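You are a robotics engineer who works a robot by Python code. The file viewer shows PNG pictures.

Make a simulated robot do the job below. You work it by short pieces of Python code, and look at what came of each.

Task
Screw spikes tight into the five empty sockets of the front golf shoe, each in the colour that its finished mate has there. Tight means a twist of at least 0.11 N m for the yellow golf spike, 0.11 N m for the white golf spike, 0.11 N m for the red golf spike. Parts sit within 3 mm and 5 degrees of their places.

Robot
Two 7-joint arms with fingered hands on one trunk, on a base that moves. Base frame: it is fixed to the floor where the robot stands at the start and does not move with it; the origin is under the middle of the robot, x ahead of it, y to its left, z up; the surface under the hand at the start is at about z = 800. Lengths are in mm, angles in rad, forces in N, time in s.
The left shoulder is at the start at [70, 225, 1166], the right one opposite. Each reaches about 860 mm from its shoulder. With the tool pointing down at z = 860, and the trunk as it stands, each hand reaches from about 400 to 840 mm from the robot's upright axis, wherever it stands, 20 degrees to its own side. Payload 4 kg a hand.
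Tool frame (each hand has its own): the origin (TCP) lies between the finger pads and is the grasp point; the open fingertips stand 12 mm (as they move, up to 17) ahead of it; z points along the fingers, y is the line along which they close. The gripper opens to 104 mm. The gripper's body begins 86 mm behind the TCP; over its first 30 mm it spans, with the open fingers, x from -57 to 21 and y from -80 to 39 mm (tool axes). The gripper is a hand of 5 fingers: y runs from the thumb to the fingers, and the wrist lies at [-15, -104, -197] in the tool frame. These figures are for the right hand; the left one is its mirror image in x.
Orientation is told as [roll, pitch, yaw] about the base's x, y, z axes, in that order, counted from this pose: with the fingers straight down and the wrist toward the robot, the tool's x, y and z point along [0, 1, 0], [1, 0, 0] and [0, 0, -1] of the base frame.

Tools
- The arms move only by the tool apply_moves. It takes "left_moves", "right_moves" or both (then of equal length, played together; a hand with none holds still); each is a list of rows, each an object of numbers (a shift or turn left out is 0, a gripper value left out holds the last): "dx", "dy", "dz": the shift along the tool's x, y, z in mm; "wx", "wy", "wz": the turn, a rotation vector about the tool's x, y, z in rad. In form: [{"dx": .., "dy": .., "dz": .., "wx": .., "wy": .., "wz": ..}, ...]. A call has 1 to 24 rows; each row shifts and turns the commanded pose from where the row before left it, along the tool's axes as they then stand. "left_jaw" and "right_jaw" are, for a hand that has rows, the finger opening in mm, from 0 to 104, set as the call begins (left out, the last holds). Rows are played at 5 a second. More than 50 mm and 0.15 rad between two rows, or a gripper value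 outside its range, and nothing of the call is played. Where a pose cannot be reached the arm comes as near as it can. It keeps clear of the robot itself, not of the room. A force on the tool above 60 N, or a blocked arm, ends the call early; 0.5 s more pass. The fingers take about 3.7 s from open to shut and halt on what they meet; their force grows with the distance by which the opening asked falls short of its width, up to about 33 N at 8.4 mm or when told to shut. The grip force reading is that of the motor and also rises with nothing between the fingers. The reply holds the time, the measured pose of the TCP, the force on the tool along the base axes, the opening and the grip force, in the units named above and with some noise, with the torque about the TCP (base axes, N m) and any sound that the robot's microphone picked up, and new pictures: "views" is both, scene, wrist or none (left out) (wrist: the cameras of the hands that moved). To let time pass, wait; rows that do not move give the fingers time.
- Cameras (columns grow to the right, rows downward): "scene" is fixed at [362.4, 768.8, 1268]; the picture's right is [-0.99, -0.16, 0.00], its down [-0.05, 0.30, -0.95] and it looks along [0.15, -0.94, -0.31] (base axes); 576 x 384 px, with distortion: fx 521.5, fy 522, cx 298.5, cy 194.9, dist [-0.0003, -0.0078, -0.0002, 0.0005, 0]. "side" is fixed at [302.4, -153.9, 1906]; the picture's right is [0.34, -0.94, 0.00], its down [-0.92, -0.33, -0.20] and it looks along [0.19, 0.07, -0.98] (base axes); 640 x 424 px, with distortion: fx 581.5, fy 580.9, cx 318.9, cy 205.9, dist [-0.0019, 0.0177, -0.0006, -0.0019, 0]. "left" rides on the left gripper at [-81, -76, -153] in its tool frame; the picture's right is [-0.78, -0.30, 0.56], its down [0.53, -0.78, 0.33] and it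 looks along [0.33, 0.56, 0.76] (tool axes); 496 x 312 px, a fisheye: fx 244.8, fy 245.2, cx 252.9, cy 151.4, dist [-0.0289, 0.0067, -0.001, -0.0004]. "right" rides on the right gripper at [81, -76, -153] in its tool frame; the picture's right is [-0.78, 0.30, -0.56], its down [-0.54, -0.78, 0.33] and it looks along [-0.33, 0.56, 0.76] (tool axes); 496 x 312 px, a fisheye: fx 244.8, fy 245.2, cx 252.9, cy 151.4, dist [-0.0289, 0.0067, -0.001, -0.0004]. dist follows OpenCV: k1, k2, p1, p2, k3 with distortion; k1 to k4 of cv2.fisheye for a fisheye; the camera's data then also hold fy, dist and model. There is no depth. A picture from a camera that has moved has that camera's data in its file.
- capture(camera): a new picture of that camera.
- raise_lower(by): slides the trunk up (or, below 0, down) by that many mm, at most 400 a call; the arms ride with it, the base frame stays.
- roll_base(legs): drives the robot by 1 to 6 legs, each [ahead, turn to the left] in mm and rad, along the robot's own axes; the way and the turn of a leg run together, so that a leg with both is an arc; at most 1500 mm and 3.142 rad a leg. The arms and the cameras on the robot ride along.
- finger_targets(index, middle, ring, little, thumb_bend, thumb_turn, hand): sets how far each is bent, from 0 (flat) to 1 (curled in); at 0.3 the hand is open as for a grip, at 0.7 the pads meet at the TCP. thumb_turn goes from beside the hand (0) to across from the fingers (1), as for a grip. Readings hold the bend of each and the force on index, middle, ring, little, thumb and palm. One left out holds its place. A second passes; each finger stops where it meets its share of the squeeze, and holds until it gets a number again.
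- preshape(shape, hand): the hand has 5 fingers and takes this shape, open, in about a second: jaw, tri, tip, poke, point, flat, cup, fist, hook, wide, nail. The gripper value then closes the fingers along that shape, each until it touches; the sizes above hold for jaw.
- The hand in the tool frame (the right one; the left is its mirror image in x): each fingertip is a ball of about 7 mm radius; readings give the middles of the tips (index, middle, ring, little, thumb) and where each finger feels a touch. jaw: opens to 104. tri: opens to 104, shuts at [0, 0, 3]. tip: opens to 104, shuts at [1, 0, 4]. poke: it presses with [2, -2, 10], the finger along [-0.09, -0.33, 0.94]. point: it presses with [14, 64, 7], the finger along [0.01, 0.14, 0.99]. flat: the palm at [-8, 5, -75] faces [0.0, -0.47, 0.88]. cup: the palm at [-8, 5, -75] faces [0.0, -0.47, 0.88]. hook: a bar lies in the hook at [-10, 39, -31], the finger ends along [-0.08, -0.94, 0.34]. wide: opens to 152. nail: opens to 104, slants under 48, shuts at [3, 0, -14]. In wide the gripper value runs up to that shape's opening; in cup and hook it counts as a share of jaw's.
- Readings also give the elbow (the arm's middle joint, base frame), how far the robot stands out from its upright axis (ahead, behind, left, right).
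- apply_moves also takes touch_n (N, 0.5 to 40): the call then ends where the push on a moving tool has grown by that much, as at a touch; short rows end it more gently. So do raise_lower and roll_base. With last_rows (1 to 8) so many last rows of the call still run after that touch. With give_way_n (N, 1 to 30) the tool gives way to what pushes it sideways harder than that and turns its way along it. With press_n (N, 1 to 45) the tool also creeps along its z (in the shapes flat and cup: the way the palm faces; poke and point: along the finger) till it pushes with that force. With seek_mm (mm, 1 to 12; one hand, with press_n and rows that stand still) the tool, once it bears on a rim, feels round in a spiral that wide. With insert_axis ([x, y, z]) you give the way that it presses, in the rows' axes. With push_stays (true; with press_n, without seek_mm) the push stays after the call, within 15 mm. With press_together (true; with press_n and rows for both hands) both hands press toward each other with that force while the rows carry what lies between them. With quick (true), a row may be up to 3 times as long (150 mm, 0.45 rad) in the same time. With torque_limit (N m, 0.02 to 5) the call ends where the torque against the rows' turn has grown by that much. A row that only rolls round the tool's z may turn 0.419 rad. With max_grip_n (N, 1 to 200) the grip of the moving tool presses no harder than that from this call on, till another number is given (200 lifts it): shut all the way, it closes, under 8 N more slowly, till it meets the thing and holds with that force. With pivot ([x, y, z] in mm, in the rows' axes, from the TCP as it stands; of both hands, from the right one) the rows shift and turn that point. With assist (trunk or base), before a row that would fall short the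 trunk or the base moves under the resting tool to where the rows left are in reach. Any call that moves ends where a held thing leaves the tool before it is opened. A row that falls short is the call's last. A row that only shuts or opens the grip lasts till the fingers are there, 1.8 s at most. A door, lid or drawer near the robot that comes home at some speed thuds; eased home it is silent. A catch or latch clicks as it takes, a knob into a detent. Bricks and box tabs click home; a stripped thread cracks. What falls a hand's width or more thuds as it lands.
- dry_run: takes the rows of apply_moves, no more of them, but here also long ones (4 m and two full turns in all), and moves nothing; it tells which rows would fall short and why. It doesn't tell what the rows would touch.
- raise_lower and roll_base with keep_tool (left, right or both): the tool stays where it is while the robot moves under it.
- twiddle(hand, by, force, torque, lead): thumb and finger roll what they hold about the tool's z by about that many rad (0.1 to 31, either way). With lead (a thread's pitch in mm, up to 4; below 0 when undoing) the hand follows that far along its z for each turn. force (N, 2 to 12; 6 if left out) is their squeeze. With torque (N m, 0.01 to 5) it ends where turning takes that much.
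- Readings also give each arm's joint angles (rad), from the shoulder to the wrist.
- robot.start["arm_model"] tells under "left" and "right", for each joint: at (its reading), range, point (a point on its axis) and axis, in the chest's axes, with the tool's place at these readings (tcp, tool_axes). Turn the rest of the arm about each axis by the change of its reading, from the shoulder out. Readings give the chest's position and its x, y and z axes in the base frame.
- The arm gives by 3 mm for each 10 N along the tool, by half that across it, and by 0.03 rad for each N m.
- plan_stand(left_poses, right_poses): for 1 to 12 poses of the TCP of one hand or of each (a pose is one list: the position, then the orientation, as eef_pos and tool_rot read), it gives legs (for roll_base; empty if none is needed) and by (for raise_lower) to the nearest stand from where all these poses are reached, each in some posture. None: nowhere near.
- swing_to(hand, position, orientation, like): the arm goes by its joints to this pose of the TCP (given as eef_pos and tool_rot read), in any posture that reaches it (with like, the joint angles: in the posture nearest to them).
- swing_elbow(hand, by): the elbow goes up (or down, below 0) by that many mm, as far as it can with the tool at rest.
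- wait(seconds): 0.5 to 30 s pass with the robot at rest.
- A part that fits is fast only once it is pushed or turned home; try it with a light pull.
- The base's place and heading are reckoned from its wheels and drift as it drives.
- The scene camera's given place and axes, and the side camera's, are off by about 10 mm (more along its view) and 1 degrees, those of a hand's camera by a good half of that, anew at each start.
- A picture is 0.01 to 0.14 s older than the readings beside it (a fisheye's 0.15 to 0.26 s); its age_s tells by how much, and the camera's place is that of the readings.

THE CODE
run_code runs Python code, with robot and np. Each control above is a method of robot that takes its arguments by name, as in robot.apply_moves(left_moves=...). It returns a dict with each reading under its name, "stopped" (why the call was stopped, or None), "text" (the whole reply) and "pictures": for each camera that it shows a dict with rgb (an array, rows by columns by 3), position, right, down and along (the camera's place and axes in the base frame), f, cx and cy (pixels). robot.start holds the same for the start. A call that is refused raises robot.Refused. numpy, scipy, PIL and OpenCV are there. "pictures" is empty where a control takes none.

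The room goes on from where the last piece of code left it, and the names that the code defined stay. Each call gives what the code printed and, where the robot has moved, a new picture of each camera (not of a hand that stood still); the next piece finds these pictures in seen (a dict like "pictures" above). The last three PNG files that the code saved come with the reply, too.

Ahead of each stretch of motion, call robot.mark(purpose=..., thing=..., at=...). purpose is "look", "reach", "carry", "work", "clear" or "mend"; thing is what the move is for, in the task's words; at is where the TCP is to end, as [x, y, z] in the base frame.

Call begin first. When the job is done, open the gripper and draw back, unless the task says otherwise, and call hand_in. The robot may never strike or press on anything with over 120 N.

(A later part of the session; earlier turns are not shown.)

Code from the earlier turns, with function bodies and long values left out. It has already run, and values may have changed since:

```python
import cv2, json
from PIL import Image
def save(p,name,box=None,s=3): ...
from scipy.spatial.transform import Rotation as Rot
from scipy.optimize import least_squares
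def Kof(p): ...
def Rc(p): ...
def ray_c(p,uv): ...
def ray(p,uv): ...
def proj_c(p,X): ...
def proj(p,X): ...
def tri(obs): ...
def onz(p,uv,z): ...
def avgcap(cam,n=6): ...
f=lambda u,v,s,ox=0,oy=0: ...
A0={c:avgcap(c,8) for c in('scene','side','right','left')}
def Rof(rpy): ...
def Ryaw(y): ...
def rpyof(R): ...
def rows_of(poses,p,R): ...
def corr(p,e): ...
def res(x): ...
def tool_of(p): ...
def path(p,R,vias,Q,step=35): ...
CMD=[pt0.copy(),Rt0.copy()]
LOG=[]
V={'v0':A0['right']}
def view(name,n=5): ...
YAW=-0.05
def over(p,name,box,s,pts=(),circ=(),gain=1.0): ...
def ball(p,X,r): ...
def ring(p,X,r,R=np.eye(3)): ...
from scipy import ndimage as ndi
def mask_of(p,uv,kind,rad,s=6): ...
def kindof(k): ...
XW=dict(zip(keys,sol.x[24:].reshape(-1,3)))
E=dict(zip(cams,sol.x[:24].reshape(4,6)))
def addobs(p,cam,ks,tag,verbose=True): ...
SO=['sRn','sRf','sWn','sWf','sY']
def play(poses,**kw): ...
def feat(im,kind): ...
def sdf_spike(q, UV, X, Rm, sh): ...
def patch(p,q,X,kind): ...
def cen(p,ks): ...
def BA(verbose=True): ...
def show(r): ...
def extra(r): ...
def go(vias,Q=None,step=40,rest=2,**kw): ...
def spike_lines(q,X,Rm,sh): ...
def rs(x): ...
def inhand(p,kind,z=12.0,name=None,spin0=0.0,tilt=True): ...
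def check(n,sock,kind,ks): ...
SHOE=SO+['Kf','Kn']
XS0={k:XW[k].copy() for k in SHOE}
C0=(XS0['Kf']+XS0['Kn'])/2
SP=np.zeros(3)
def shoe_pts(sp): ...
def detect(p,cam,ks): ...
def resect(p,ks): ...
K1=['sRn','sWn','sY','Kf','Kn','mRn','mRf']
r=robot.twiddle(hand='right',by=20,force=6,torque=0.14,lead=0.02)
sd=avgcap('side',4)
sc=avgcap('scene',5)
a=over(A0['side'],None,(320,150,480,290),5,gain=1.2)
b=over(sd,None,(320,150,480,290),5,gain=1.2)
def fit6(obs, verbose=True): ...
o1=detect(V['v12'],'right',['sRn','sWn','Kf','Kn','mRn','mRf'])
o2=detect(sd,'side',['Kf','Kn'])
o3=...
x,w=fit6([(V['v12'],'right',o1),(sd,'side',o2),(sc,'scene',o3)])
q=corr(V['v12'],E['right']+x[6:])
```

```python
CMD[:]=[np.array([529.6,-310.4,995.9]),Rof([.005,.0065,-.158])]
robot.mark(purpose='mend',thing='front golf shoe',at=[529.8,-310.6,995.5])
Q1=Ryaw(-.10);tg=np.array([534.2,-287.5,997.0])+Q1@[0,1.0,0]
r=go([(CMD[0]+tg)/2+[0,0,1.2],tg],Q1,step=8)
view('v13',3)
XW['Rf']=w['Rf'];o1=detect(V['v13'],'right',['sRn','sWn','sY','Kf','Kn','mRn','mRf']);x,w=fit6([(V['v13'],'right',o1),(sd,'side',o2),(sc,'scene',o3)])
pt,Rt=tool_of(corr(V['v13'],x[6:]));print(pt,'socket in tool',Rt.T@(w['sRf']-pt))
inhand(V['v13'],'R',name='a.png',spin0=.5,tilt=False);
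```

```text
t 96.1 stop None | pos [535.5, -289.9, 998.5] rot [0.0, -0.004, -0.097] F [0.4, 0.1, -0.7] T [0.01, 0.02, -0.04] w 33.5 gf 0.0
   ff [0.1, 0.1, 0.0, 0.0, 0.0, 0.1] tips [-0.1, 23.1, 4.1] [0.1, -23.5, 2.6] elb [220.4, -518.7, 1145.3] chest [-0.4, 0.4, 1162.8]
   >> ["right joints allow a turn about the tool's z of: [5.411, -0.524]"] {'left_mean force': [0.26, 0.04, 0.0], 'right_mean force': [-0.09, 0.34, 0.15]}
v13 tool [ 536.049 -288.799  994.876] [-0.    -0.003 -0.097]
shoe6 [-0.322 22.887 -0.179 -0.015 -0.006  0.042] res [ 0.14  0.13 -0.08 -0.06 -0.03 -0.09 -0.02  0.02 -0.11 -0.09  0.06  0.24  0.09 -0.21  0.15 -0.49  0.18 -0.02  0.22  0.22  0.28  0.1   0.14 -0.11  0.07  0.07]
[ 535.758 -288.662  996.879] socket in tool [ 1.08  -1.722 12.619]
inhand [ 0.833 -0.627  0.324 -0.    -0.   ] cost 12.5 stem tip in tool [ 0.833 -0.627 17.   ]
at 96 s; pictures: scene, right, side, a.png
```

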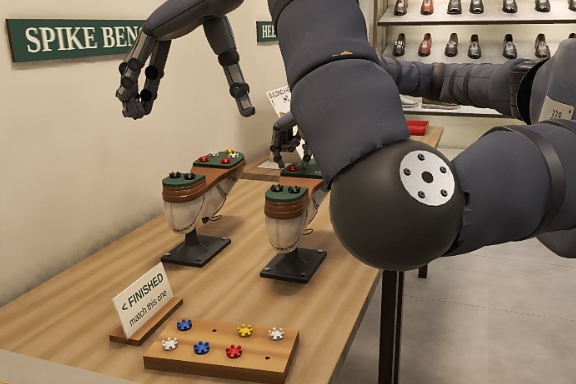

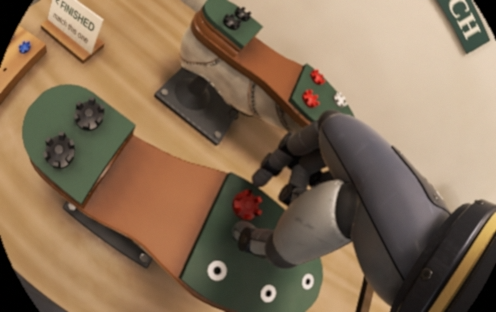

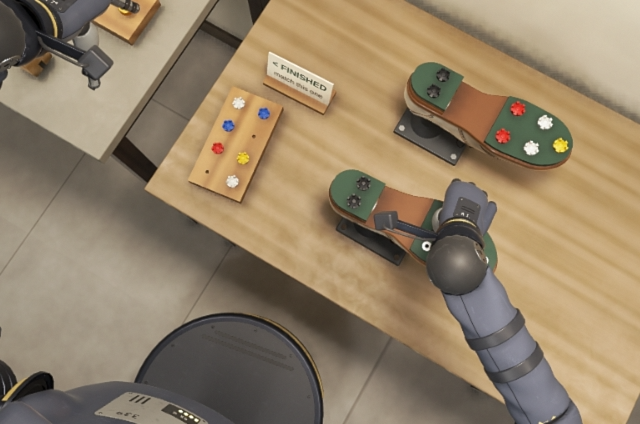

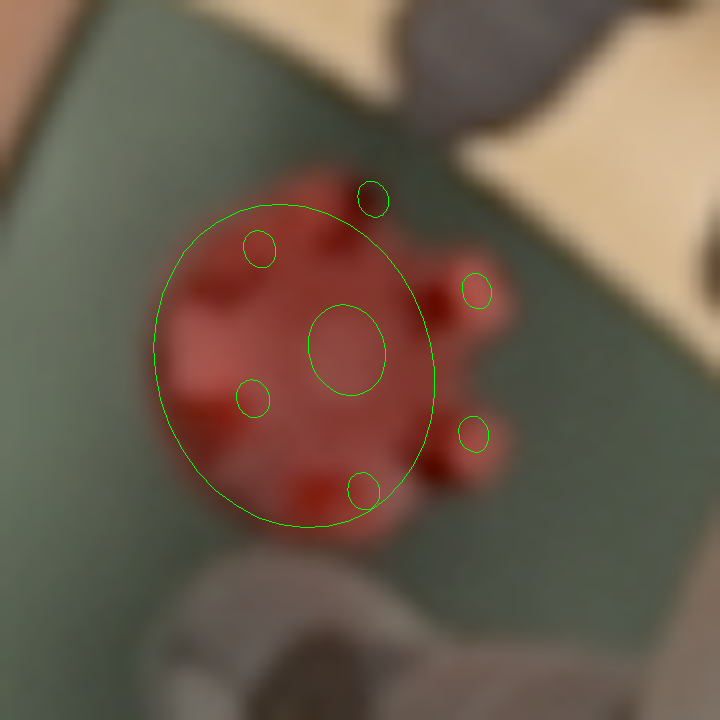

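```python
CMD[0]=np.array([535.8,-288.9,997.5]);tg=CMD[0]+Q1@[1.3,-.3,.4]
r=play([(tg,Q1)]*7,right_jaw=0,max_grip_n=8)
if r['right_finger forces'][0]>2 and r['right_finger forces'][4]>2 and r['right_gripper_width']>14:
    d=XS0['sRf']-w['sRf']+[0,-.5,.3]
    r=go([tg+d],Ryaw(-.142),step=3.5,touch_n=6)
view('v14',3);sd=avgcap('side',3);sc=avgcap('scene',3)
a=over(A0['scene'],None,(245,140,345,295),7,gain=1.4);b=over(sc,None,(245,140,345,295),7,gain=1.4);Image.fromarray(np.hstack([a,b])).save('a.png')
```

```text
t 98.0 stop None | pos [535.7, -288.1, 997.2] rot [0.002, -0.004, -0.097] F [0.5, 0.9, 0.0] T [0.0, 0.02, -0.04] w 16.5 gf 7.7
   ff [7.7, 0.0, 0.0, 0.1, 6.4, 0.0] tips [0.8, 15.1, 3.0] [-1.1, -16.7, 3.4] elb [221.9, -516.2, 1144.1] chest [-0.3, 0.4, 1162.8]
   >> ["right joints allow a turn about the tool's z of: [5.411, -0.524]"] {'left_mean force': [0.01, -0.15, 0.05], 'right_mean force': [0.58, -0.03, 0.43], 'right_touch': [[0.4, 9.7, 3.8], None, None, None, [1.1, -12.1, 4.2]]}
t 100.5 stop None | pos [529.9, -309.7, 996.6] rot [0.002, 0.0, -0.137] F [-0.8, 2.2, 0.9] T [0.0, 0.01, -0.02] w 16.4 gf 7.8
   ff [7.1, 0.0, 0.0, 0.0, 7.5, 0.0] tips [1.2, 14.0, 3.6] [0.8, -18.7, 2.6] elb [205.7, -525.1, 1147.4] chest [-0.6, 0.8, 1162.8]
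   >> ["right joints allow a turn about the tool's z of: [5.411, -0.524]"] {'left_mean force': [-0.02, 0.16, 0.2], 'right_mean force': [0.41, 1.86, 0.59], 'right_touch': [[1.2, 9.7, 4.2], None, None, None, [0.8, -11.9, 4.0]]}
v14 tool [ 528.55  -309.479  995.005] [ 0.002 -0.001 -0.138]
at 101 s; pictures: scene, right, side, a.png
```

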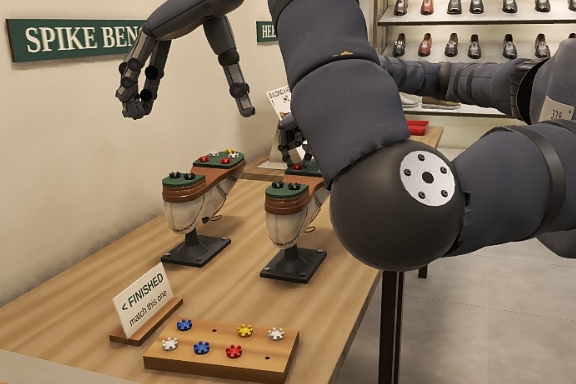

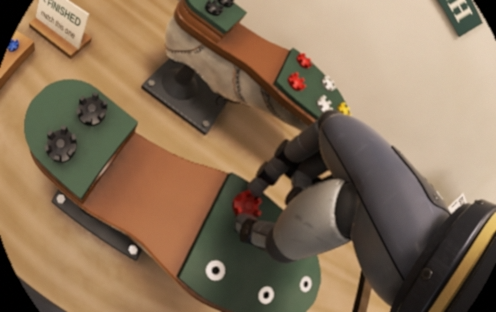

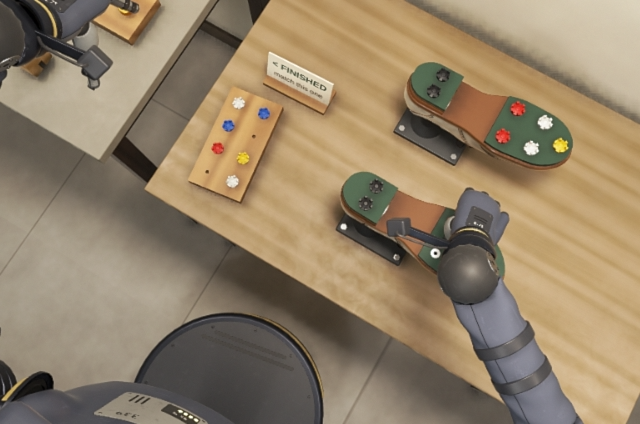

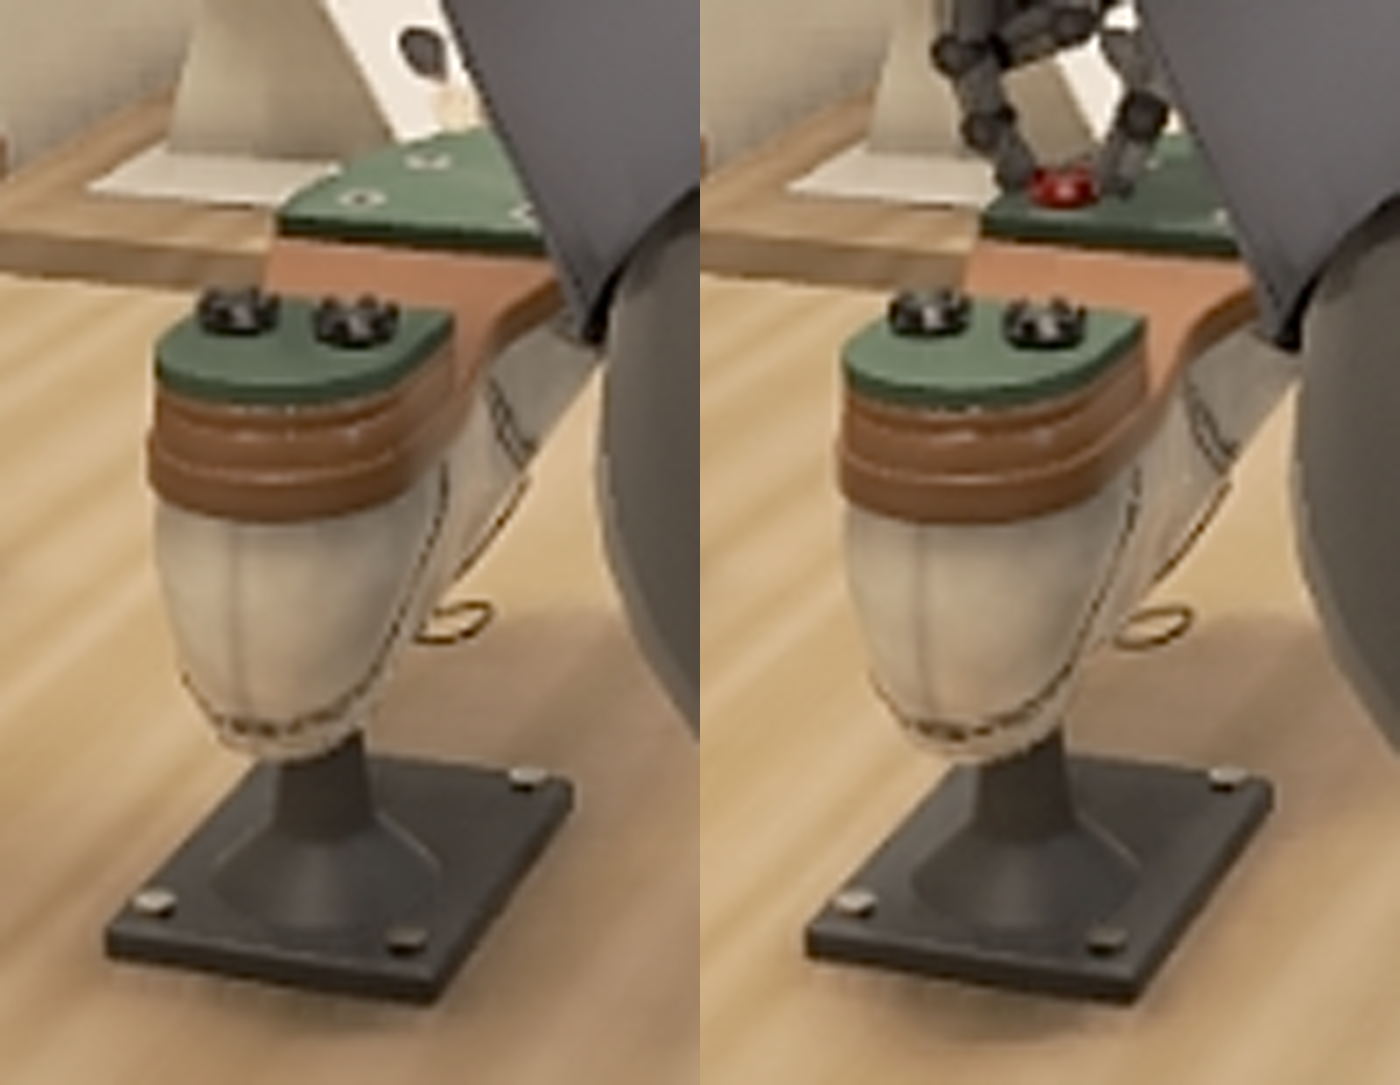

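```python
Q=Ryaw(YAW);PIN=np.array([-.3,-1.2,0])
def to_tray(k,thing):
    p=CMD[0].copy();t=np.r_[(XW[k]-Q@PIN)[:2],850]
    robot.mark(purpose='reach',thing=thing,at=[float(t[0]),float(t[1]),834.])
    R_=CMD[1];ps=[(p,R_),(p+[0,0,1],R_),(p+[0,0,9],R_),(p+[0,0,24],R_)]
    ps+=path(ps[-1][0],R_,[[p[0]*.8+t[0]*.2,p[1]+60,1040],[p[0]*.4+t[0]*.6,-80,1030],[t[0],t[1]-25,925],t],Q,step=44)
    ps+=[ps[-1]]*3
    for i in range(0,len(ps),24): r=play(ps[i:i+24],right_jaw=32)
    return r
def resect_tray(p,ks):
    o=detect(p,'right',ks);uvs=np.array(list(o.values()))
    fr=lambda d:np.r_[(proj(corr(p,E['right']+d),[XW[k] for k in o])-uvs).ravel()/.15,d/[1.5,1.5,1.5,.0015,.0015,.0015]]
    s=least_squares(fr,np.zeros(6),x_scale='jac');pt,Rt=tool_of(corr(p,s.x))
    print('tray resect',(s.fun[:-6]*.15).round(2),'tool',pt,rpyof(Rt),'minus cmd',pt-CMD[0]);return pt,Rt
SP[:]=[3,1,-.02];XW.update(shoe_pts(SP))
o1=detect(V['v14'],'right',K1);o2=detect(sd,'side',['Kf','Kn']);x,w=fit6([(V['v14'],'right',o1),(sd,'side',o2)])
r=to_tray('R2','red golf spike')
view('v15',3);pt,Rt=resect_tray(V['v15'],['W1','R2']);print(Rt.T@(XW['R2']-pt))
sd=avgcap('side',3);o2=detect(sd,'side',['Kf','Kn','sRn','sWn','sWf','sY']);print(o2)
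```

```text
shoe6 [ 1.926  2.702  0.176 -0.002  0.002 -0.026] res [ 0.07  0.07 -0.11 -0.09  0.06  0.01  0.07  0.06 -0.08 -0.03 -0.12  0.01  0.12 -0.11  0.05 -0.02 -0.09 -0.05]
t 106.3 stop None | pos [557.3, 139.5, 848.8] rot [0.0, -0.002, -0.05] F [-0.1, 0.7, 0.1] T [-0.02, -0.02, 0.02] w 31.0 gf 0.0
   ff [0.1, 0.0, 0.0, 0.0, 0.0, 0.1] tips [0.4, 23.8, 4.6] [0.5, -24.4, 3.2] elb [386.1, -169.4, 1079.8] chest [-0.4, 0.7, 1162.9]
   >> ["right joints allow a turn about the tool's z of: [0.524, -1.047]"] {'left_mean force': [-0.57, -0.04, 0.11], 'right_mean force': [0.33, 0.14, -0.35]}
v15 tool [555.451 139.391 847.476] [-0.003 -0.004 -0.049]
tray resect [-0.23 -0.09  0.18  0.07] tool [555.681 139.949 847.744] [-0.003 -0.003 -0.047] minus cmd [ 0.607 -0.742 -2.256]
[ 0.479 -1.913 21.442]
{'Kf': array([375.785, 186.195]), 'Kn': array([365.18 , 203.268]), 'sRn': array([434.998, 252.835]), 'sWn': array([461.81 , 270.102]), 'sWf': array([477.504, 242.655]), 'sY': array([490.591, 271.019])}
at 106 s; pictures: scene, right, side
```

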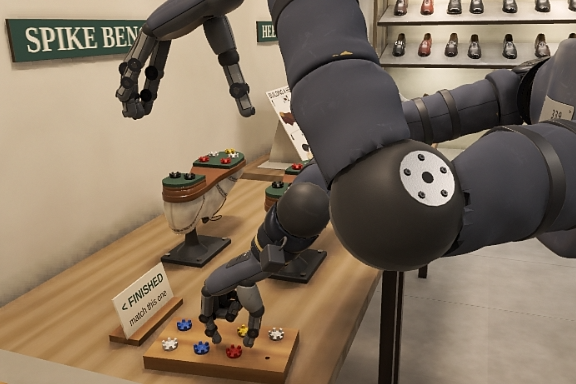

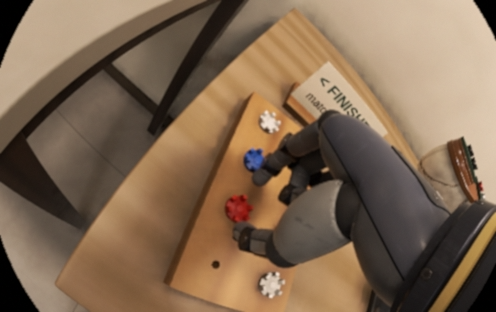

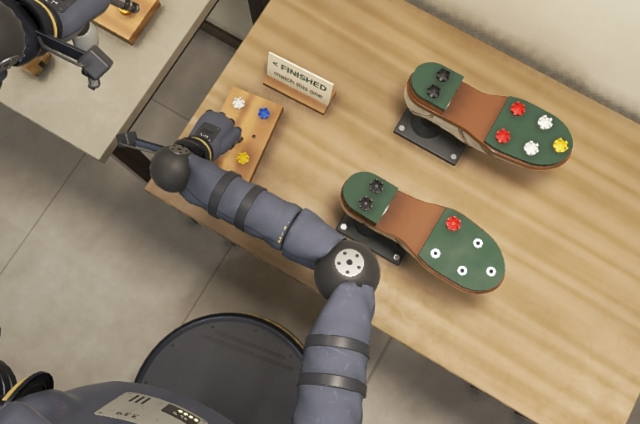

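```python
x,w=fit6([(V['v14'],'right',o1),(sd,'side',o2)]);SP[:]=x[[0,1,5]];XW.update(shoe_pts(SP))
pt,Rt=resect_tray(V['v15'],['W1','R2','hole','W2']);print(Rt.T@(XW['R2']-pt))
def pick(k,pt,n,kind):
    CMD[0]=pt+[0,0,.4];p=CMD[0].copy();t=np.r_[(XW[k]-Q@PIN)[:2],834.1]
    ps=[(np.r_[(p[:2]+t[:2])/2,p[2]-3],Q),(t+[0,0,6],Q),(t+[0,0,2.5],Q),(t+[0,0,.7],Q),(t,Q)]
    r=play(ps,touch_n=3)
    r=play([(t,Q)]*7,right_jaw=0,max_grip_n=5)
    view(n,3);sc=avgcap('scene',3);a=inhand(V[n],kind,tilt=False)[1]
    u,v=proj(corr(sc,E['scene']),XW[k])[0].astype(int).tolist()
    Image.fromarray(np.hstack([a,over(sc,None,(u-25,v-25,u+25,v+15),18,gain=1.6)])).save('a.png');return r
r=pick('R2',pt,'v16','R');resect_tray(V['v16'],['W1','hole','W2'])
```

```text
shoe6 [ 2.002  2.732  0.159 -0.002  0.003 -0.026] res [ 0.07  0.06 -0.09 -0.1   0.06 -0.01  0.05  0.07 -0.1  -0.04 -0.12  0.04  0.13 -0.09  0.08 -0.06  0.06  0.02 -0.22 -0.03  0.01  0.04 -0.02  0.03  0.08 -0.01]
tray resect [-0.14 -0.17  0.55  0.15 -0.19  0.14 -0.26 -0.18] tool [555.738 140.029 847.284] [-0.002 -0.005 -0.049] minus cmd [ 0.664 -0.662 -2.716]
[ 0.367 -2.01  20.979]
t 107.5 stop None | pos [555.5, 141.2, 837.8] rot [0.0, -0.004, -0.05] F [-0.4, 0.2, 0.0] T [0.0, 0.02, 0.01] w 31.0 gf 0.1
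   ff [0.0, 0.0, 0.1, 0.0, 0.0, 0.1] tips [0.4, 23.8, 4.6] [0.5, -24.4, 3.2] elb [382.5, -171.6, 1073.7] chest [-0.3, 0.7, 1162.9]
   >> ["right joints allow a turn about the tool's z of: [0.524, -1.047]"] {}
t 110.0 stop None | pos [555.4, 141.1, 838.1] rot [0.0, -0.002, -0.05] F [-0.2, -0.3, 1.6] T [-0.02, 0.01, 0.0] w 17.7 gf 5.2
   ff [4.3, 0.0, 0.0, 0.0, 4.3, 0.0] tips [1.3, 14.0, 3.5] [-0.8, -16.7, 3.1] elb [382.5, -171.6, 1073.7] chest [-0.6, 0.6, 1162.9]
   >> ["right joints allow a turn about the tool's z of: [0.524, -1.047]"] {'left_mean force': [-0.07, 0.23, 0.03], 'right_mean force': [0.01, -0.01, 0.98], 'right_touch': [[-1.0, 10.4, 5.5], None, None, None, [-1.3, -13.0, 6.1]]}
v16 tool [554.341 141.616 835.798] [-0.001 -0.003 -0.049]
inhand [-0.9   -2.27   0.035  0.     0.   ] cost 11.0 stem tip in tool [-0.9  -2.27 17.  ]
tray resect [ 0.08 -0.08  0.06  0.24 -0.16 -0.23] tool [555.134 142.137 835.759] [-0.001 -0.005 -0.048] minus cmd [0.06  1.446 1.659]
at 110 s; pictures: scene, right, side, a.png
```

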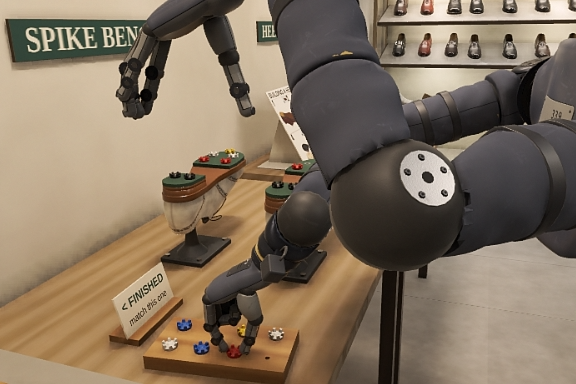

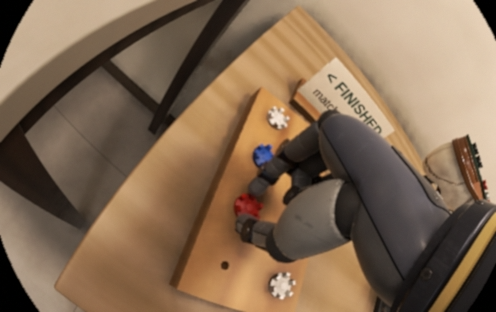

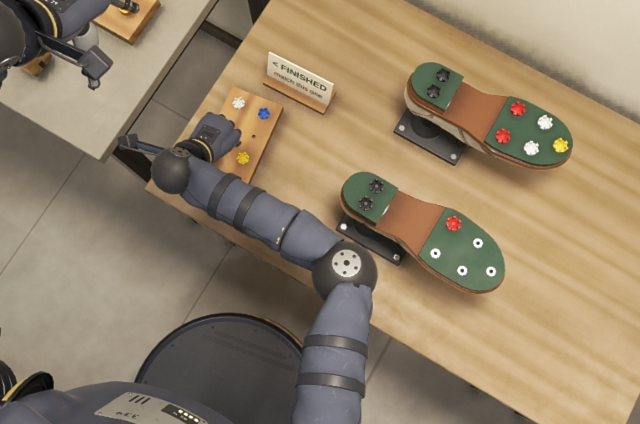

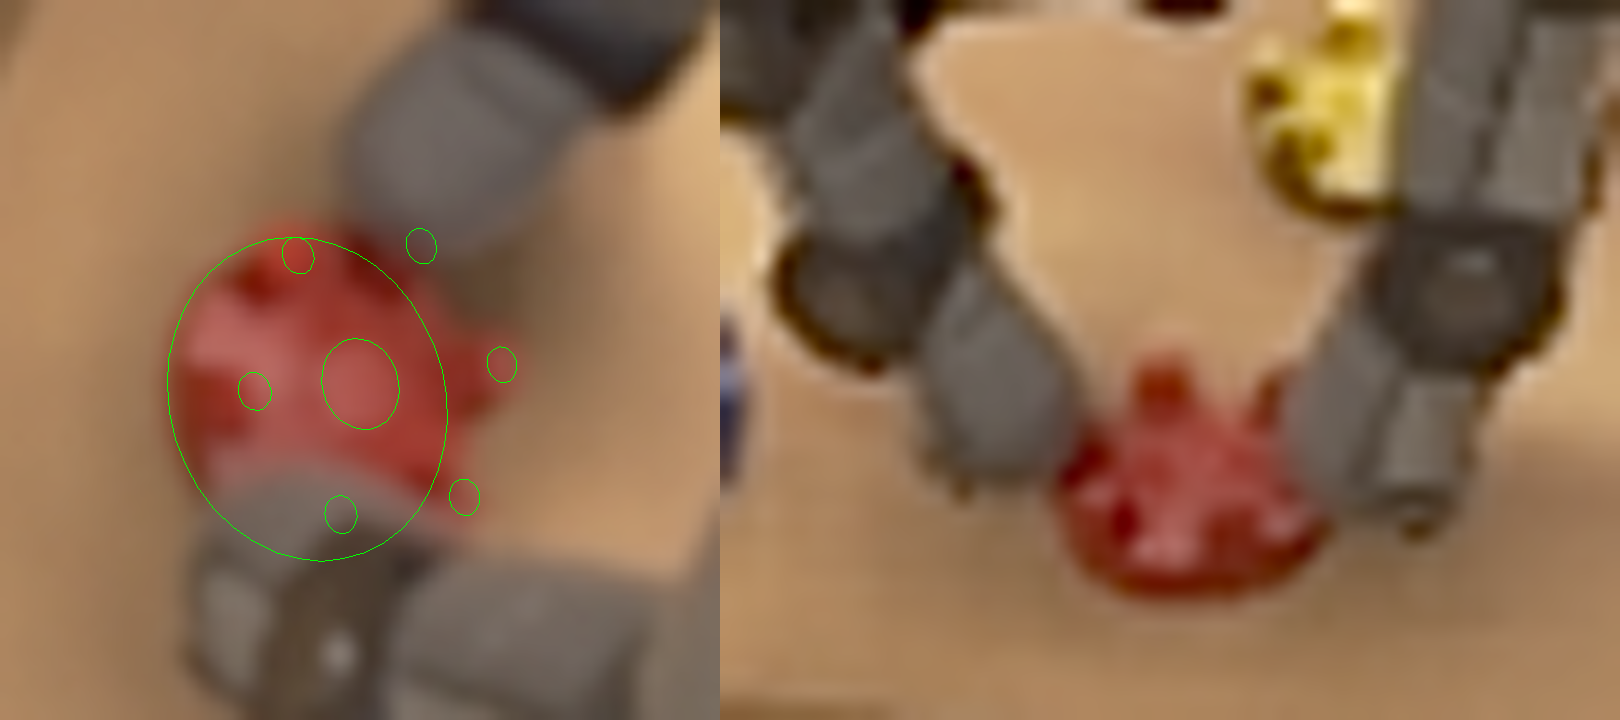

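```python
p=CMD[0].copy();t=p+[0,-.8,0]
r=play([(p,Q),(t,Q)]+[(t-[0,0,z],Q) for z in(.8,1.6,2.3,3,3.7,4.4,5.1,5.8,6.5)],right_jaw=28,touch_n=2)
CMD[0]=np.r_[t[:2],834.0]
view('v17',3);pt,Rt=resect_tray(V['v17'],['W1','hole','W2']);inhand(V['v17'],'R',tilt=False,name='a.png');
```

```text
t 112.8 stop stopped in row 8 (right hand): the force on the tool changed by as much as was asked; the commanded pose now lies on the row's line, as far along as the tool got | pos [554.8, 140.7, 832.6] rot [0.0, -0.004, -0.05] F [-0.2, 0.3, 0.0] T [0.01, 0.01, 0.02] w 30.4 gf 0.0
   ff [0.1, 0.0, 0.0, 0.0, 0.2, 0.0] tips [0.4, 21.3, 2.5] [0.4, -21.9, 2.8] elb [383.7, -168.3, 1070.3] chest [-0.4, 0.7, 1162.9]
   >> ["right joints allow a turn about the tool's z of: [0.524, -1.047]", "stopped in row 8 (right hand): the force on the tool changed by as much as was asked; the commanded pose now lies on the row's line, as far along as the tool got"] {}
v17 tool [555.052 142.424 834.096] [-0.001 -0.003 -0.049]
tray resect [ 0.11 -0.14  0.21  0.27 -0.35 -0.2 ] tool [554.891 142.228 833.096] [ 0.    -0.004 -0.048] minus cmd [-0.183  2.337 -0.904]
inhand [-2.687 -0.481  0.005  0.     0.   ] cost 3.3 stem tip in tool [-2.687 -0.481 17.   ]
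at 113 s; pictures: scene, right, side, a.png
```

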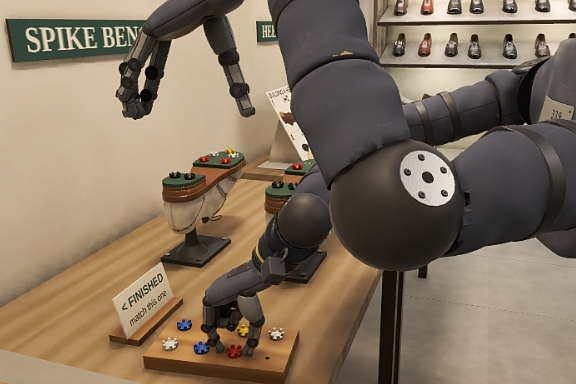

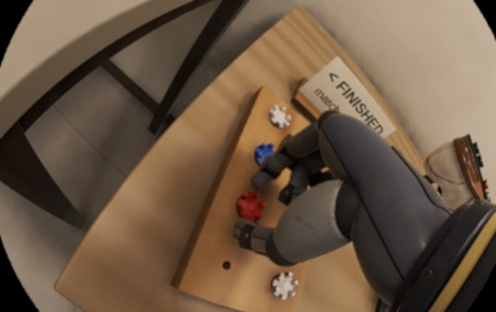

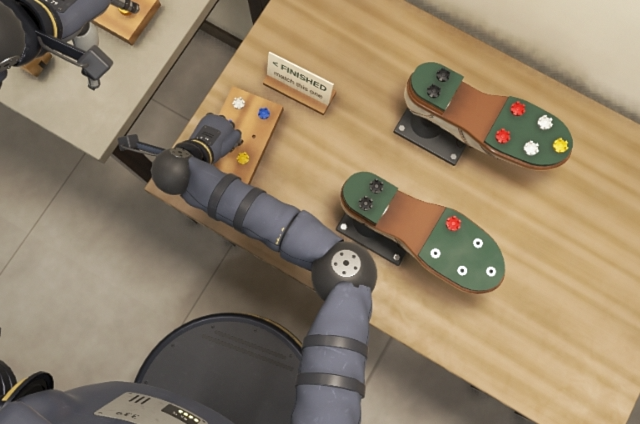

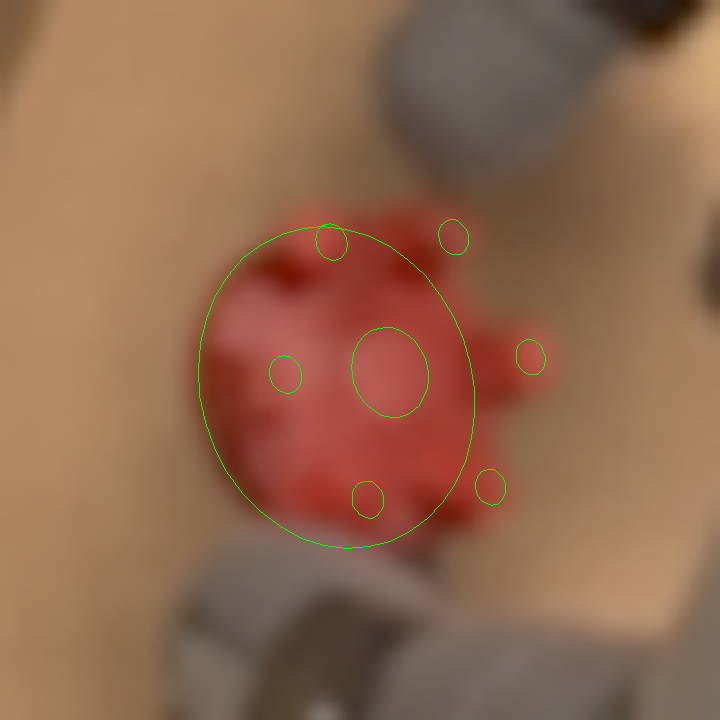

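```python
CMD[0]=np.array([554.9,141.5,833.1]);t=CMD[0]+Q@[-1.7,0,0]
r=play([(t,Q)]*7,right_jaw=0,max_grip_n=5)
view('v18',3);pt,Rt=resect_tray(V['v18'],['W1','hole','W2']);ZB=pt[2]-XW['hole'][2];print(ZB);inhand(V['v18'],'R',z=ZB,tilt=False,name='a.png');
```

```text
t 114.5 stop None | pos [554.8, 139.4, 833.9] rot [0.0, -0.004, -0.05] F [0.3, 1.6, 1.5] T [0.01, -0.02, 0.04] w 20.0 gf 5.3
   ff [5.4, 0.0, 0.0, 0.0, 4.6, 0.0] tips [0.2, 16.9, 3.9] [-0.8, -16.0, 3.0] elb [383.7, -172.1, 1070.6] chest [-0.5, 0.6, 1162.9]
   >> ["right joints allow a turn about the tool's z of: [0.524, -1.047]"] {'left_mean force': [0.08, 0.13, 0.21], 'right_mean force': [-0.09, -0.09, 1.25], 'right_touch': [[2.3, 13.2, 4.6], None, None, None, [-0.9, -10.9, 2.8]]}
v18 tool [553.52  140.279 834.245] [-0.    -0.004 -0.049]
tray resect [ 0.07 -0.05  0.04  0.24 -0.13 -0.25] tool [554.52  140.06  833.078] [ 0.    -0.005 -0.048] minus cmd [-0.295  0.258 -0.022]
11.263737909238898
inhand [-0.24   1.066  0.073 -0.    -0.   ] cost 13.6 stem tip in tool [-0.24   1.066 16.264]
at 115 s; pictures: scene, right, side, a.png
```

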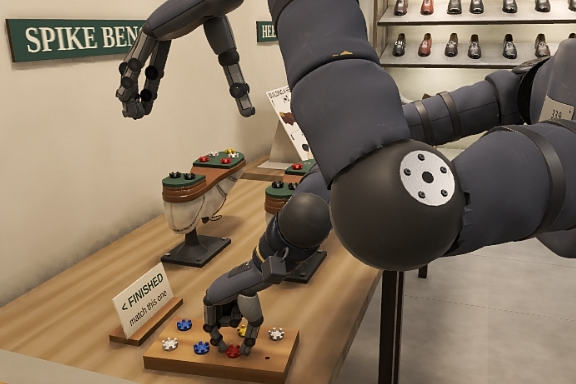

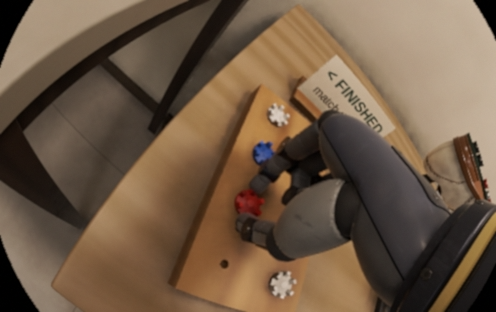

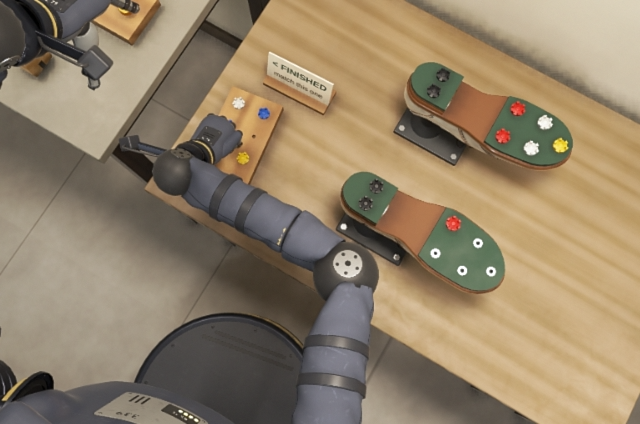

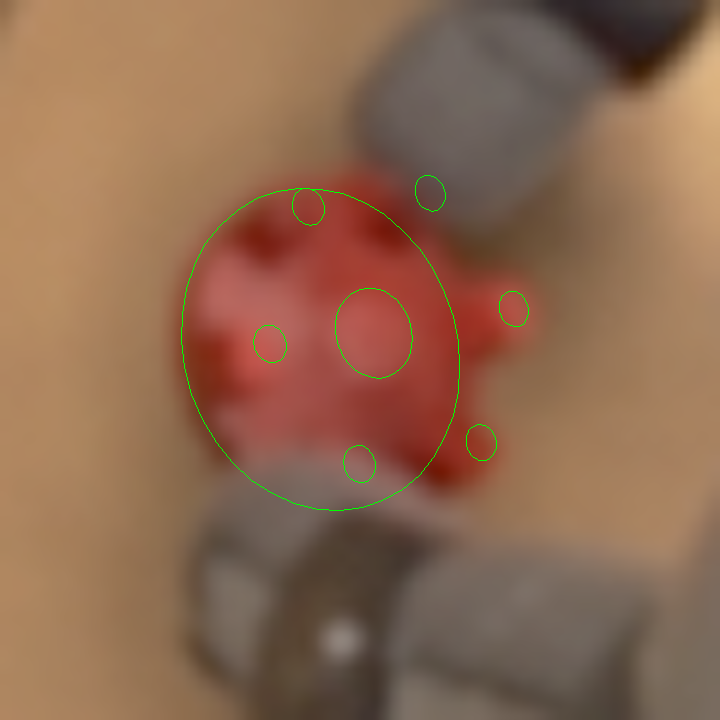

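```python
def carry(sock,thing):
    p=CMD[0].copy();t=np.r_[(XW[sock]-Q@PIN)[:2],1007]
    robot.mark(purpose='carry',thing=thing,at=[float(t[0]),float(t[1]),998.])
    ps=[(p+[0,0,z],Q) for z in(3,10,18)]
    ps+=path(ps[-1][0],Q,[[p[0]-3,p[1]-25,945],[p[0]*.55+t[0]*.45,-90,1032],[t[0]+3,t[1]+45,1034],t],Q,step=46)
    ps+=[ps[-1]]*3
    for i in range(0,len(ps),24):
        r=play(ps[i:i+24])
        if r['stopped']:break
    return r
r=carry('sRn','red golf spike')
view('v19',4);over(V['v19'],'b.png',(0,0,400,312),3,gain=1.3)
q,pt,Rt=resect(V['v19'],['Kf','Kn','mRn','mRf']);print('socket in tool',Rt.T@(XW['sRn']-pt))
inhand(V['v19'],'R',z=11.8,name='a.png');inhand(V['v19'],'R',z=11.8,tilt=False);
```

```text
t 119.2 stop None | pos [470.3, -297.0, 1006.7] rot [0.0, -0.002, -0.05] F [0.2, -0.9, -0.3] T [0.02, 0.0, 0.0] w 20.0 gf 4.6
   ff [4.6, 0.0, 0.1, 0.0, 4.7, 0.0] tips [0.2, 16.9, 3.9] [-0.8, -16.0, 3.0] elb [166.0, -539.6, 1153.8] chest [0.7, 0.0, 1163.8]
   >> ["right joints allow a turn about the tool's z of: [5.411, -0.524]"] {'left_mean force': [0.11, 0.25, -0.37], 'right_mean force': [-0.13, -0.14, -0.31], 'right_touch': [[1.2, 12.0, 3.8], None, None, None, [-0.7, -11.3, 2.9]]}
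v19 tool [ 470.545 -297.722 1004.503] [-0.    -0.004 -0.048]
resect: res [-2.59  2.86  2.1  -2.3   0.36 -0.12  0.43 -0.52] tool [ 475.85  -299.208 1000.781] [-0.009 -0.008 -0.046] minus cmd [ 2.276 -3.516 -6.219] shoe [ 5.948 -1.445 -0.011]
socket in tool [-1.436  2.335 18.547]
inhand [ 0.076  0.772  0.057 -0.003 -0.058] cost 12.5 stem tip in tool [-0.681  0.813 16.778]
inhand [-0.188  0.848  0.059 -0.    -0.   ] cost 12.9 stem tip in tool [-0.188  0.848 16.8  ]
at 119 s; pictures: scene, right, side, b.png, a.png
```

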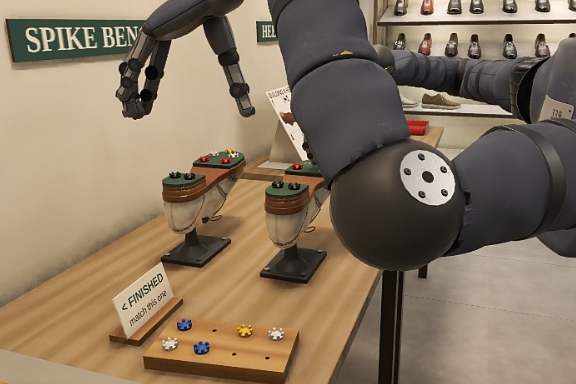

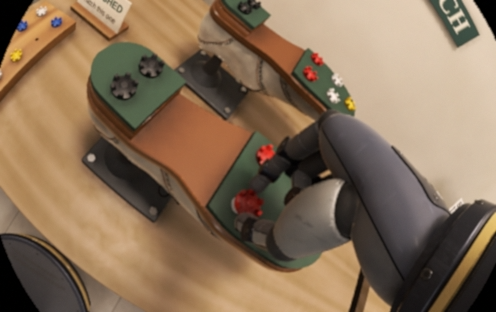

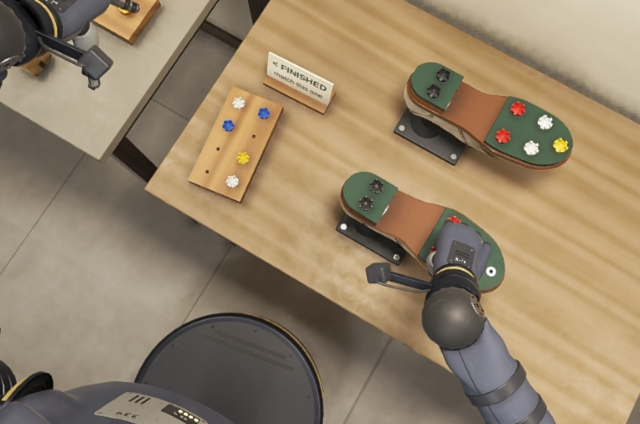

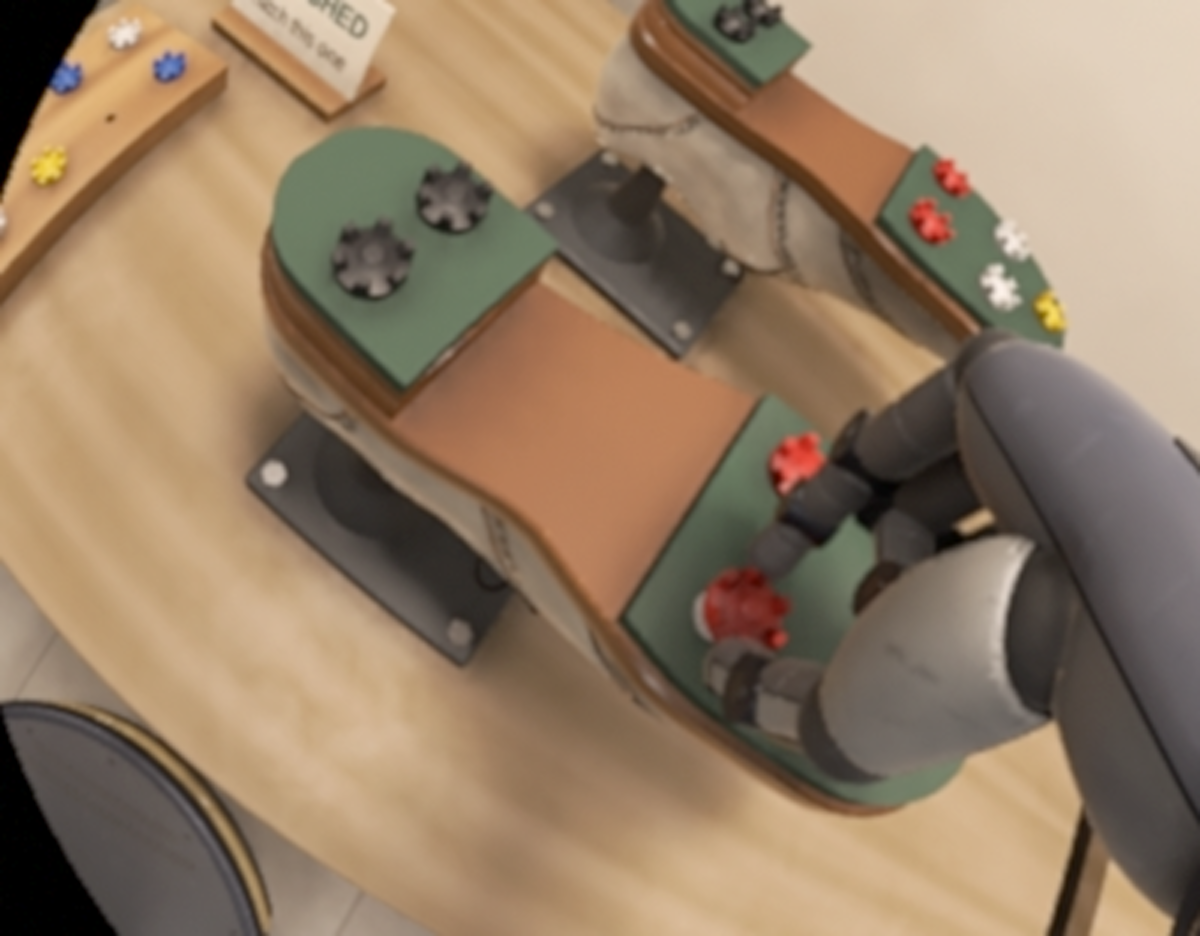

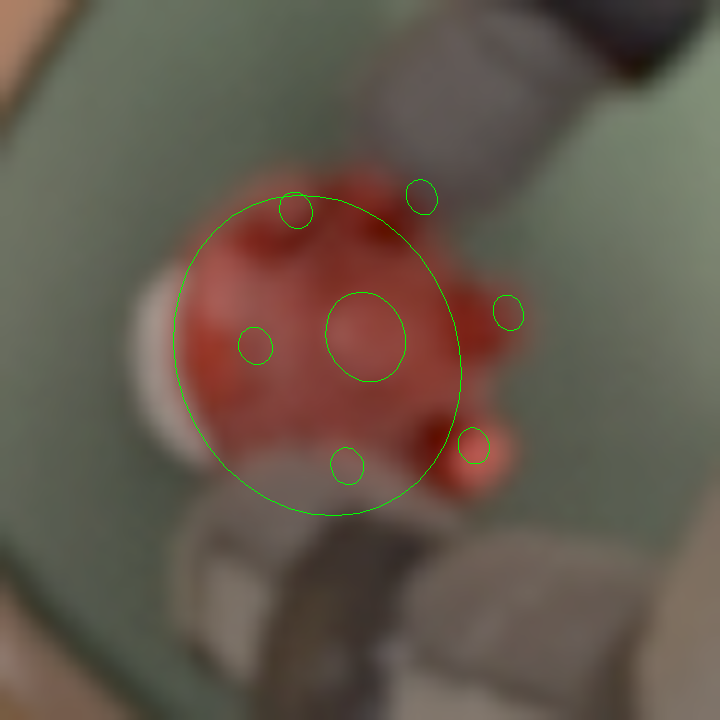

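```python
def mask_of(p,uv,kind,rad,s=6):
    u,v=np.round(uv).astype(int);h=int(rad*1.6+3);H,W=p['rgb'].shape[:2]
    if u-rad<1 or v-rad<1 or u+rad>W-2 or v+rad>H-2: return None
    x0,y0,x1,y1=max(u-h,0),max(v-h,0),min(u+h+1,W),min(v+h+1,H)
    im=cv2.resize(p['rgb'][y0:y1,x0:x1].astype(np.float32),None,fx=s,fy=s,interpolation=cv2.INTER_CUBIC).clip(1,255)
    R_,G,B=im.transpose(2,0,1)
    F={'R':(R_-1.35*G)/(R_+40),'B':(B-.5*R_)/(B+60),'W':B/R_,'Y':(G-.4*R_-.8*B)/(R_+40),'h':-R_,'s':R_+B,'w':R_+B,'K':-(G-.7*R_)}[kind]
    yy,xx=np.mgrid[:F.shape[0],:F.shape[1]];U=(xx+.5)/s-.5+x0;Vv=(yy+.5)/s-.5+y0
    c=np.array(uv,float)
    for it in range(4):
        d=np.hypot(U-c[0],Vv-c[1])
        fg=np.percentile(F[d<rad*.8],75 if kind in'sh' else 50);bg=np.median(F[(d>rad*1.25)&(d<rad*1.6+1)])
        m=(F>(fg+bg)/2)&(d<rad*1.6+1)
        if kind=='K': m&=(d<rad*1.22)&(R_-B<32)
        m=ndi.binary_fill_holes(m);l,n=ndi.label(m)
        if n==0:return None
        m=l==1+np.argmax(ndi.sum(m&(d<rad),l,range(1,n+1)));c=np.array([U[m].mean(),Vv[m].mean()])
    return c,np.sqrt(m.sum()/np.pi)/s
def resect(p,ks,free=1.0,man={}):
    o=detect(p,'right',ks);o.update(man);uvs=np.array(list(o.values()))
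    def fr(d):
        W=dict(XW);W.update(shoe_pts(SP+d[6:]))
        return np.r_[(proj(corr(p,E['right']+d[:6]),[W[k] for k in o])-uvs).ravel()/.2,d/[1.2,1.2,1.2,.0012,.0012,.0012,free,free,.03*free**2]]
    s=least_squares(fr,np.zeros(9),x_scale='jac',loss='soft_l1',f_scale=1.5);q=corr(p,E['right']+s.x[:6]);SP[:]+=s.x[6:];XW.update(shoe_pts(SP))
    pt,Rt=tool_of(corr(p,s.x[:6]));print('resect: res',(s.fun[:-9]*.2).round(2),'tool',pt,rpyof(Rt),'minus cmd',pt-CMD[0],'shoe',SP)
    return q,pt,Rt
# outline of the green sole plates in the shoe's first frame, from the picture v7 (shoe not yet moved) and the side picture
def green_edges(p,q,z,s=4):
    im=cv2.resize(p['rgb'].astype(np.float32),None,fx=s,fy=s,interpolation=cv2.INTER_CUBIC);return (im[...,1]-im[...,0])
SP[:]=[2.002,2.732,-.0263];SP[2]=x[5];XW.update(shoe_pts(SP))
q,pt,Rt=resect(V['v19'],['Kf','Kn','mRn','mRf','B1','Y'],free=.15);print('socket in tool',Rt.T@(XW['sRn']-pt))
over(V['v19'],'a.png',(195,125,295,245),10,circ=[ring(q,XW['sRn'],8),ring(q,XW['sRf'],11)],gain=1.5);
```

```text
resect: res [-0.09  0.09  0.08 -0.11 -0.02  0.12  0.07 -0.19 -0.03 -0.01 -0.03  0.04] tool [ 470.621 -296.671 1005.813] [-0.    -0.004 -0.048] minus cmd [-2.953 -0.978 -1.187] shoe [ 1.987  2.72  -0.026]
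socket in tool [ 0.811  1.594 23.553]
at 119 s; pictures: a.png
```

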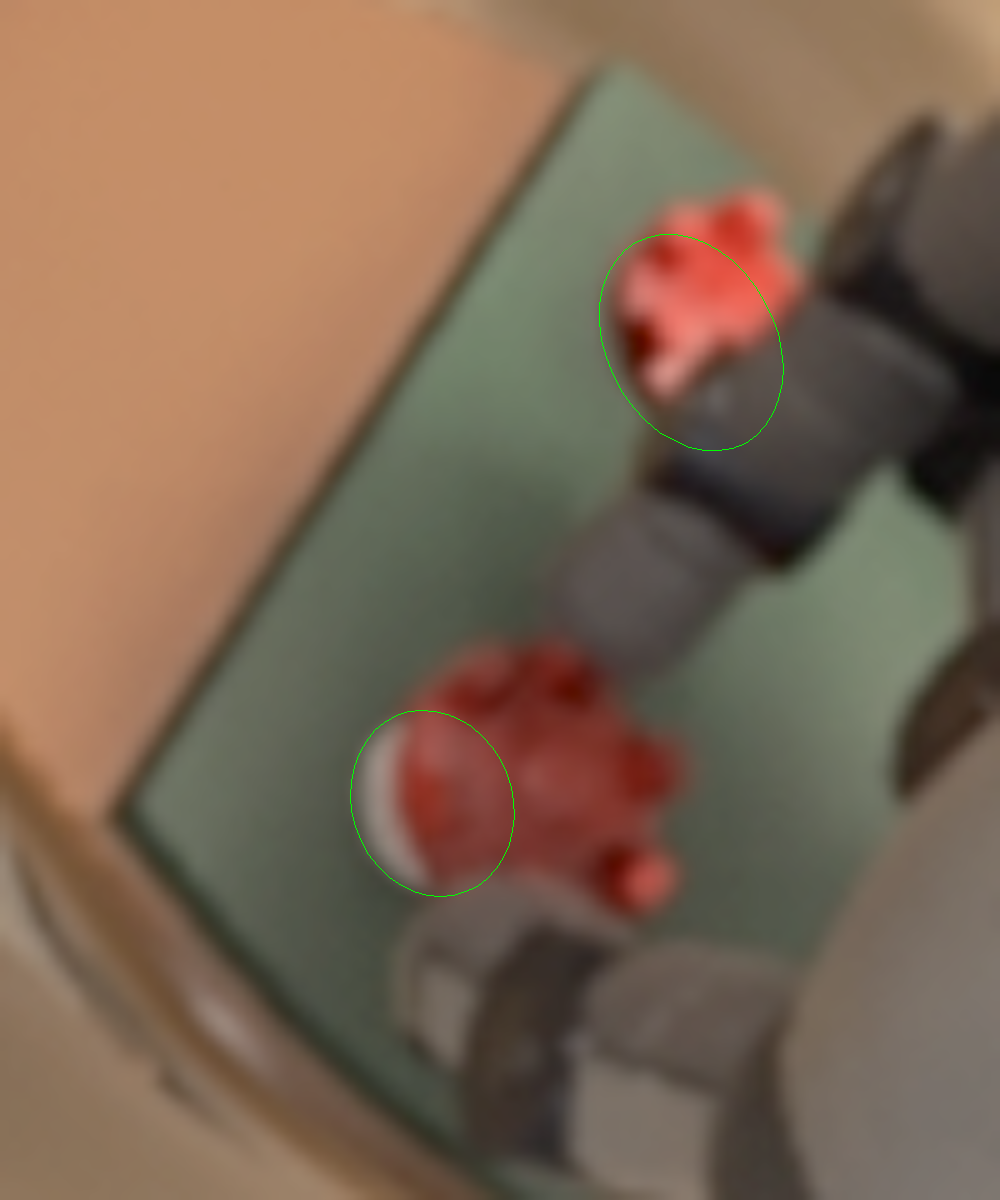

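```python
def insert(pt,dxy,zb=11.8):
    CMD[0]=pt.copy();p=pt.copy();D=p[2]-(982.3+4.3+zb)
    zs=list(np.linspace(0,D-2.6,max(3,int((D-2.6)/1.8)+2))[1:])+list(np.arange(D-2,D+3.1,.6))
    return play([(p+Q@[dxy[0],dxy[1],z],Q) for z in zs],touch_n=2)
def look(n,sock,kind,ks,z=11.8,free=.15,spin0=0):
    view(n,4);q,pt,Rt=resect(V[n],ks,free);st=Rt.T@(XW[sock]-pt);print('socket in tool',st)
    a=inhand(V[n],kind,z=z,spin0=spin0)[1];inhand(V[n],kind,z=z,tilt=False,spin0=spin0)
    b=over(V[n],None,(160,115,340,295),4,circ=[ring(q,XW[k],8) for k in SO],gain=1.4)
    Image.fromarray(np.hstack([a,b])).save('a.png');return q,pt,Rt,st
r=insert(pt,(.5,.6))
K2=['Kf','Kn','mRn','mRf','B1','Y']
q,pt,Rt,st=look('v20','sRn','R',K2)
```

```text
t 121.9 stop stopped in row 11 (right hand): the force on the tool changed by as much as was asked; the commanded pose now lies on the row's line, as far along as the tool got | pos [473.4, -295.8, 1000.3] rot [0.0, -0.004, -0.05] F [0.7, -0.9, 0.6] T [-0.01, -0.03, 0.01] w 19.9 gf 5.0
   ff [4.9, 0.1, 0.0, 0.0, 4.6, 0.0] tips [0.2, 16.9, 3.9] [-0.8, -16.0, 3.0] elb [168.6, -543.3, 1153.7] chest [0.6, -0.1, 1163.8]
   >> ["right joints allow a turn about the tool's z of: [5.411, -0.524]", "stopped in row 11 (right hand): the force on the tool changed by as much as was asked; the commanded pose now lies on the row's line, as far along as the tool got"] {'right_touch': [[1.2, 12.2, 4.2], None, None, None, [-1.3, -11.1, 3.3]]}
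v20 tool [ 473.329 -295.323  998.262] [-0.002 -0.004 -0.048]
resect: res [ 0.02  0.03  0.02 -0.02 -0.11  0.2   0.12 -0.13 -0.05 -0.07 -0.05 -0.06] tool [ 473.183 -295.383  999.845] [-0.001 -0.004 -0.049] minus cmd [1.938 0.819 4.245] shoe [ 1.971  2.743 -0.026]
socket in tool [-0.562 -0.895 17.576]
inhand [ 0.327  0.701  0.066 -0.044 -0.093] cost 13.3 stem tip in tool [-0.874  1.267 16.732]
inhand [-0.106  0.92   0.077 -0.    -0.   ] cost 14.6 stem tip in tool [-0.107  0.92  16.8  ]
at 122 s; pictures: scene, right, side, a.png
```

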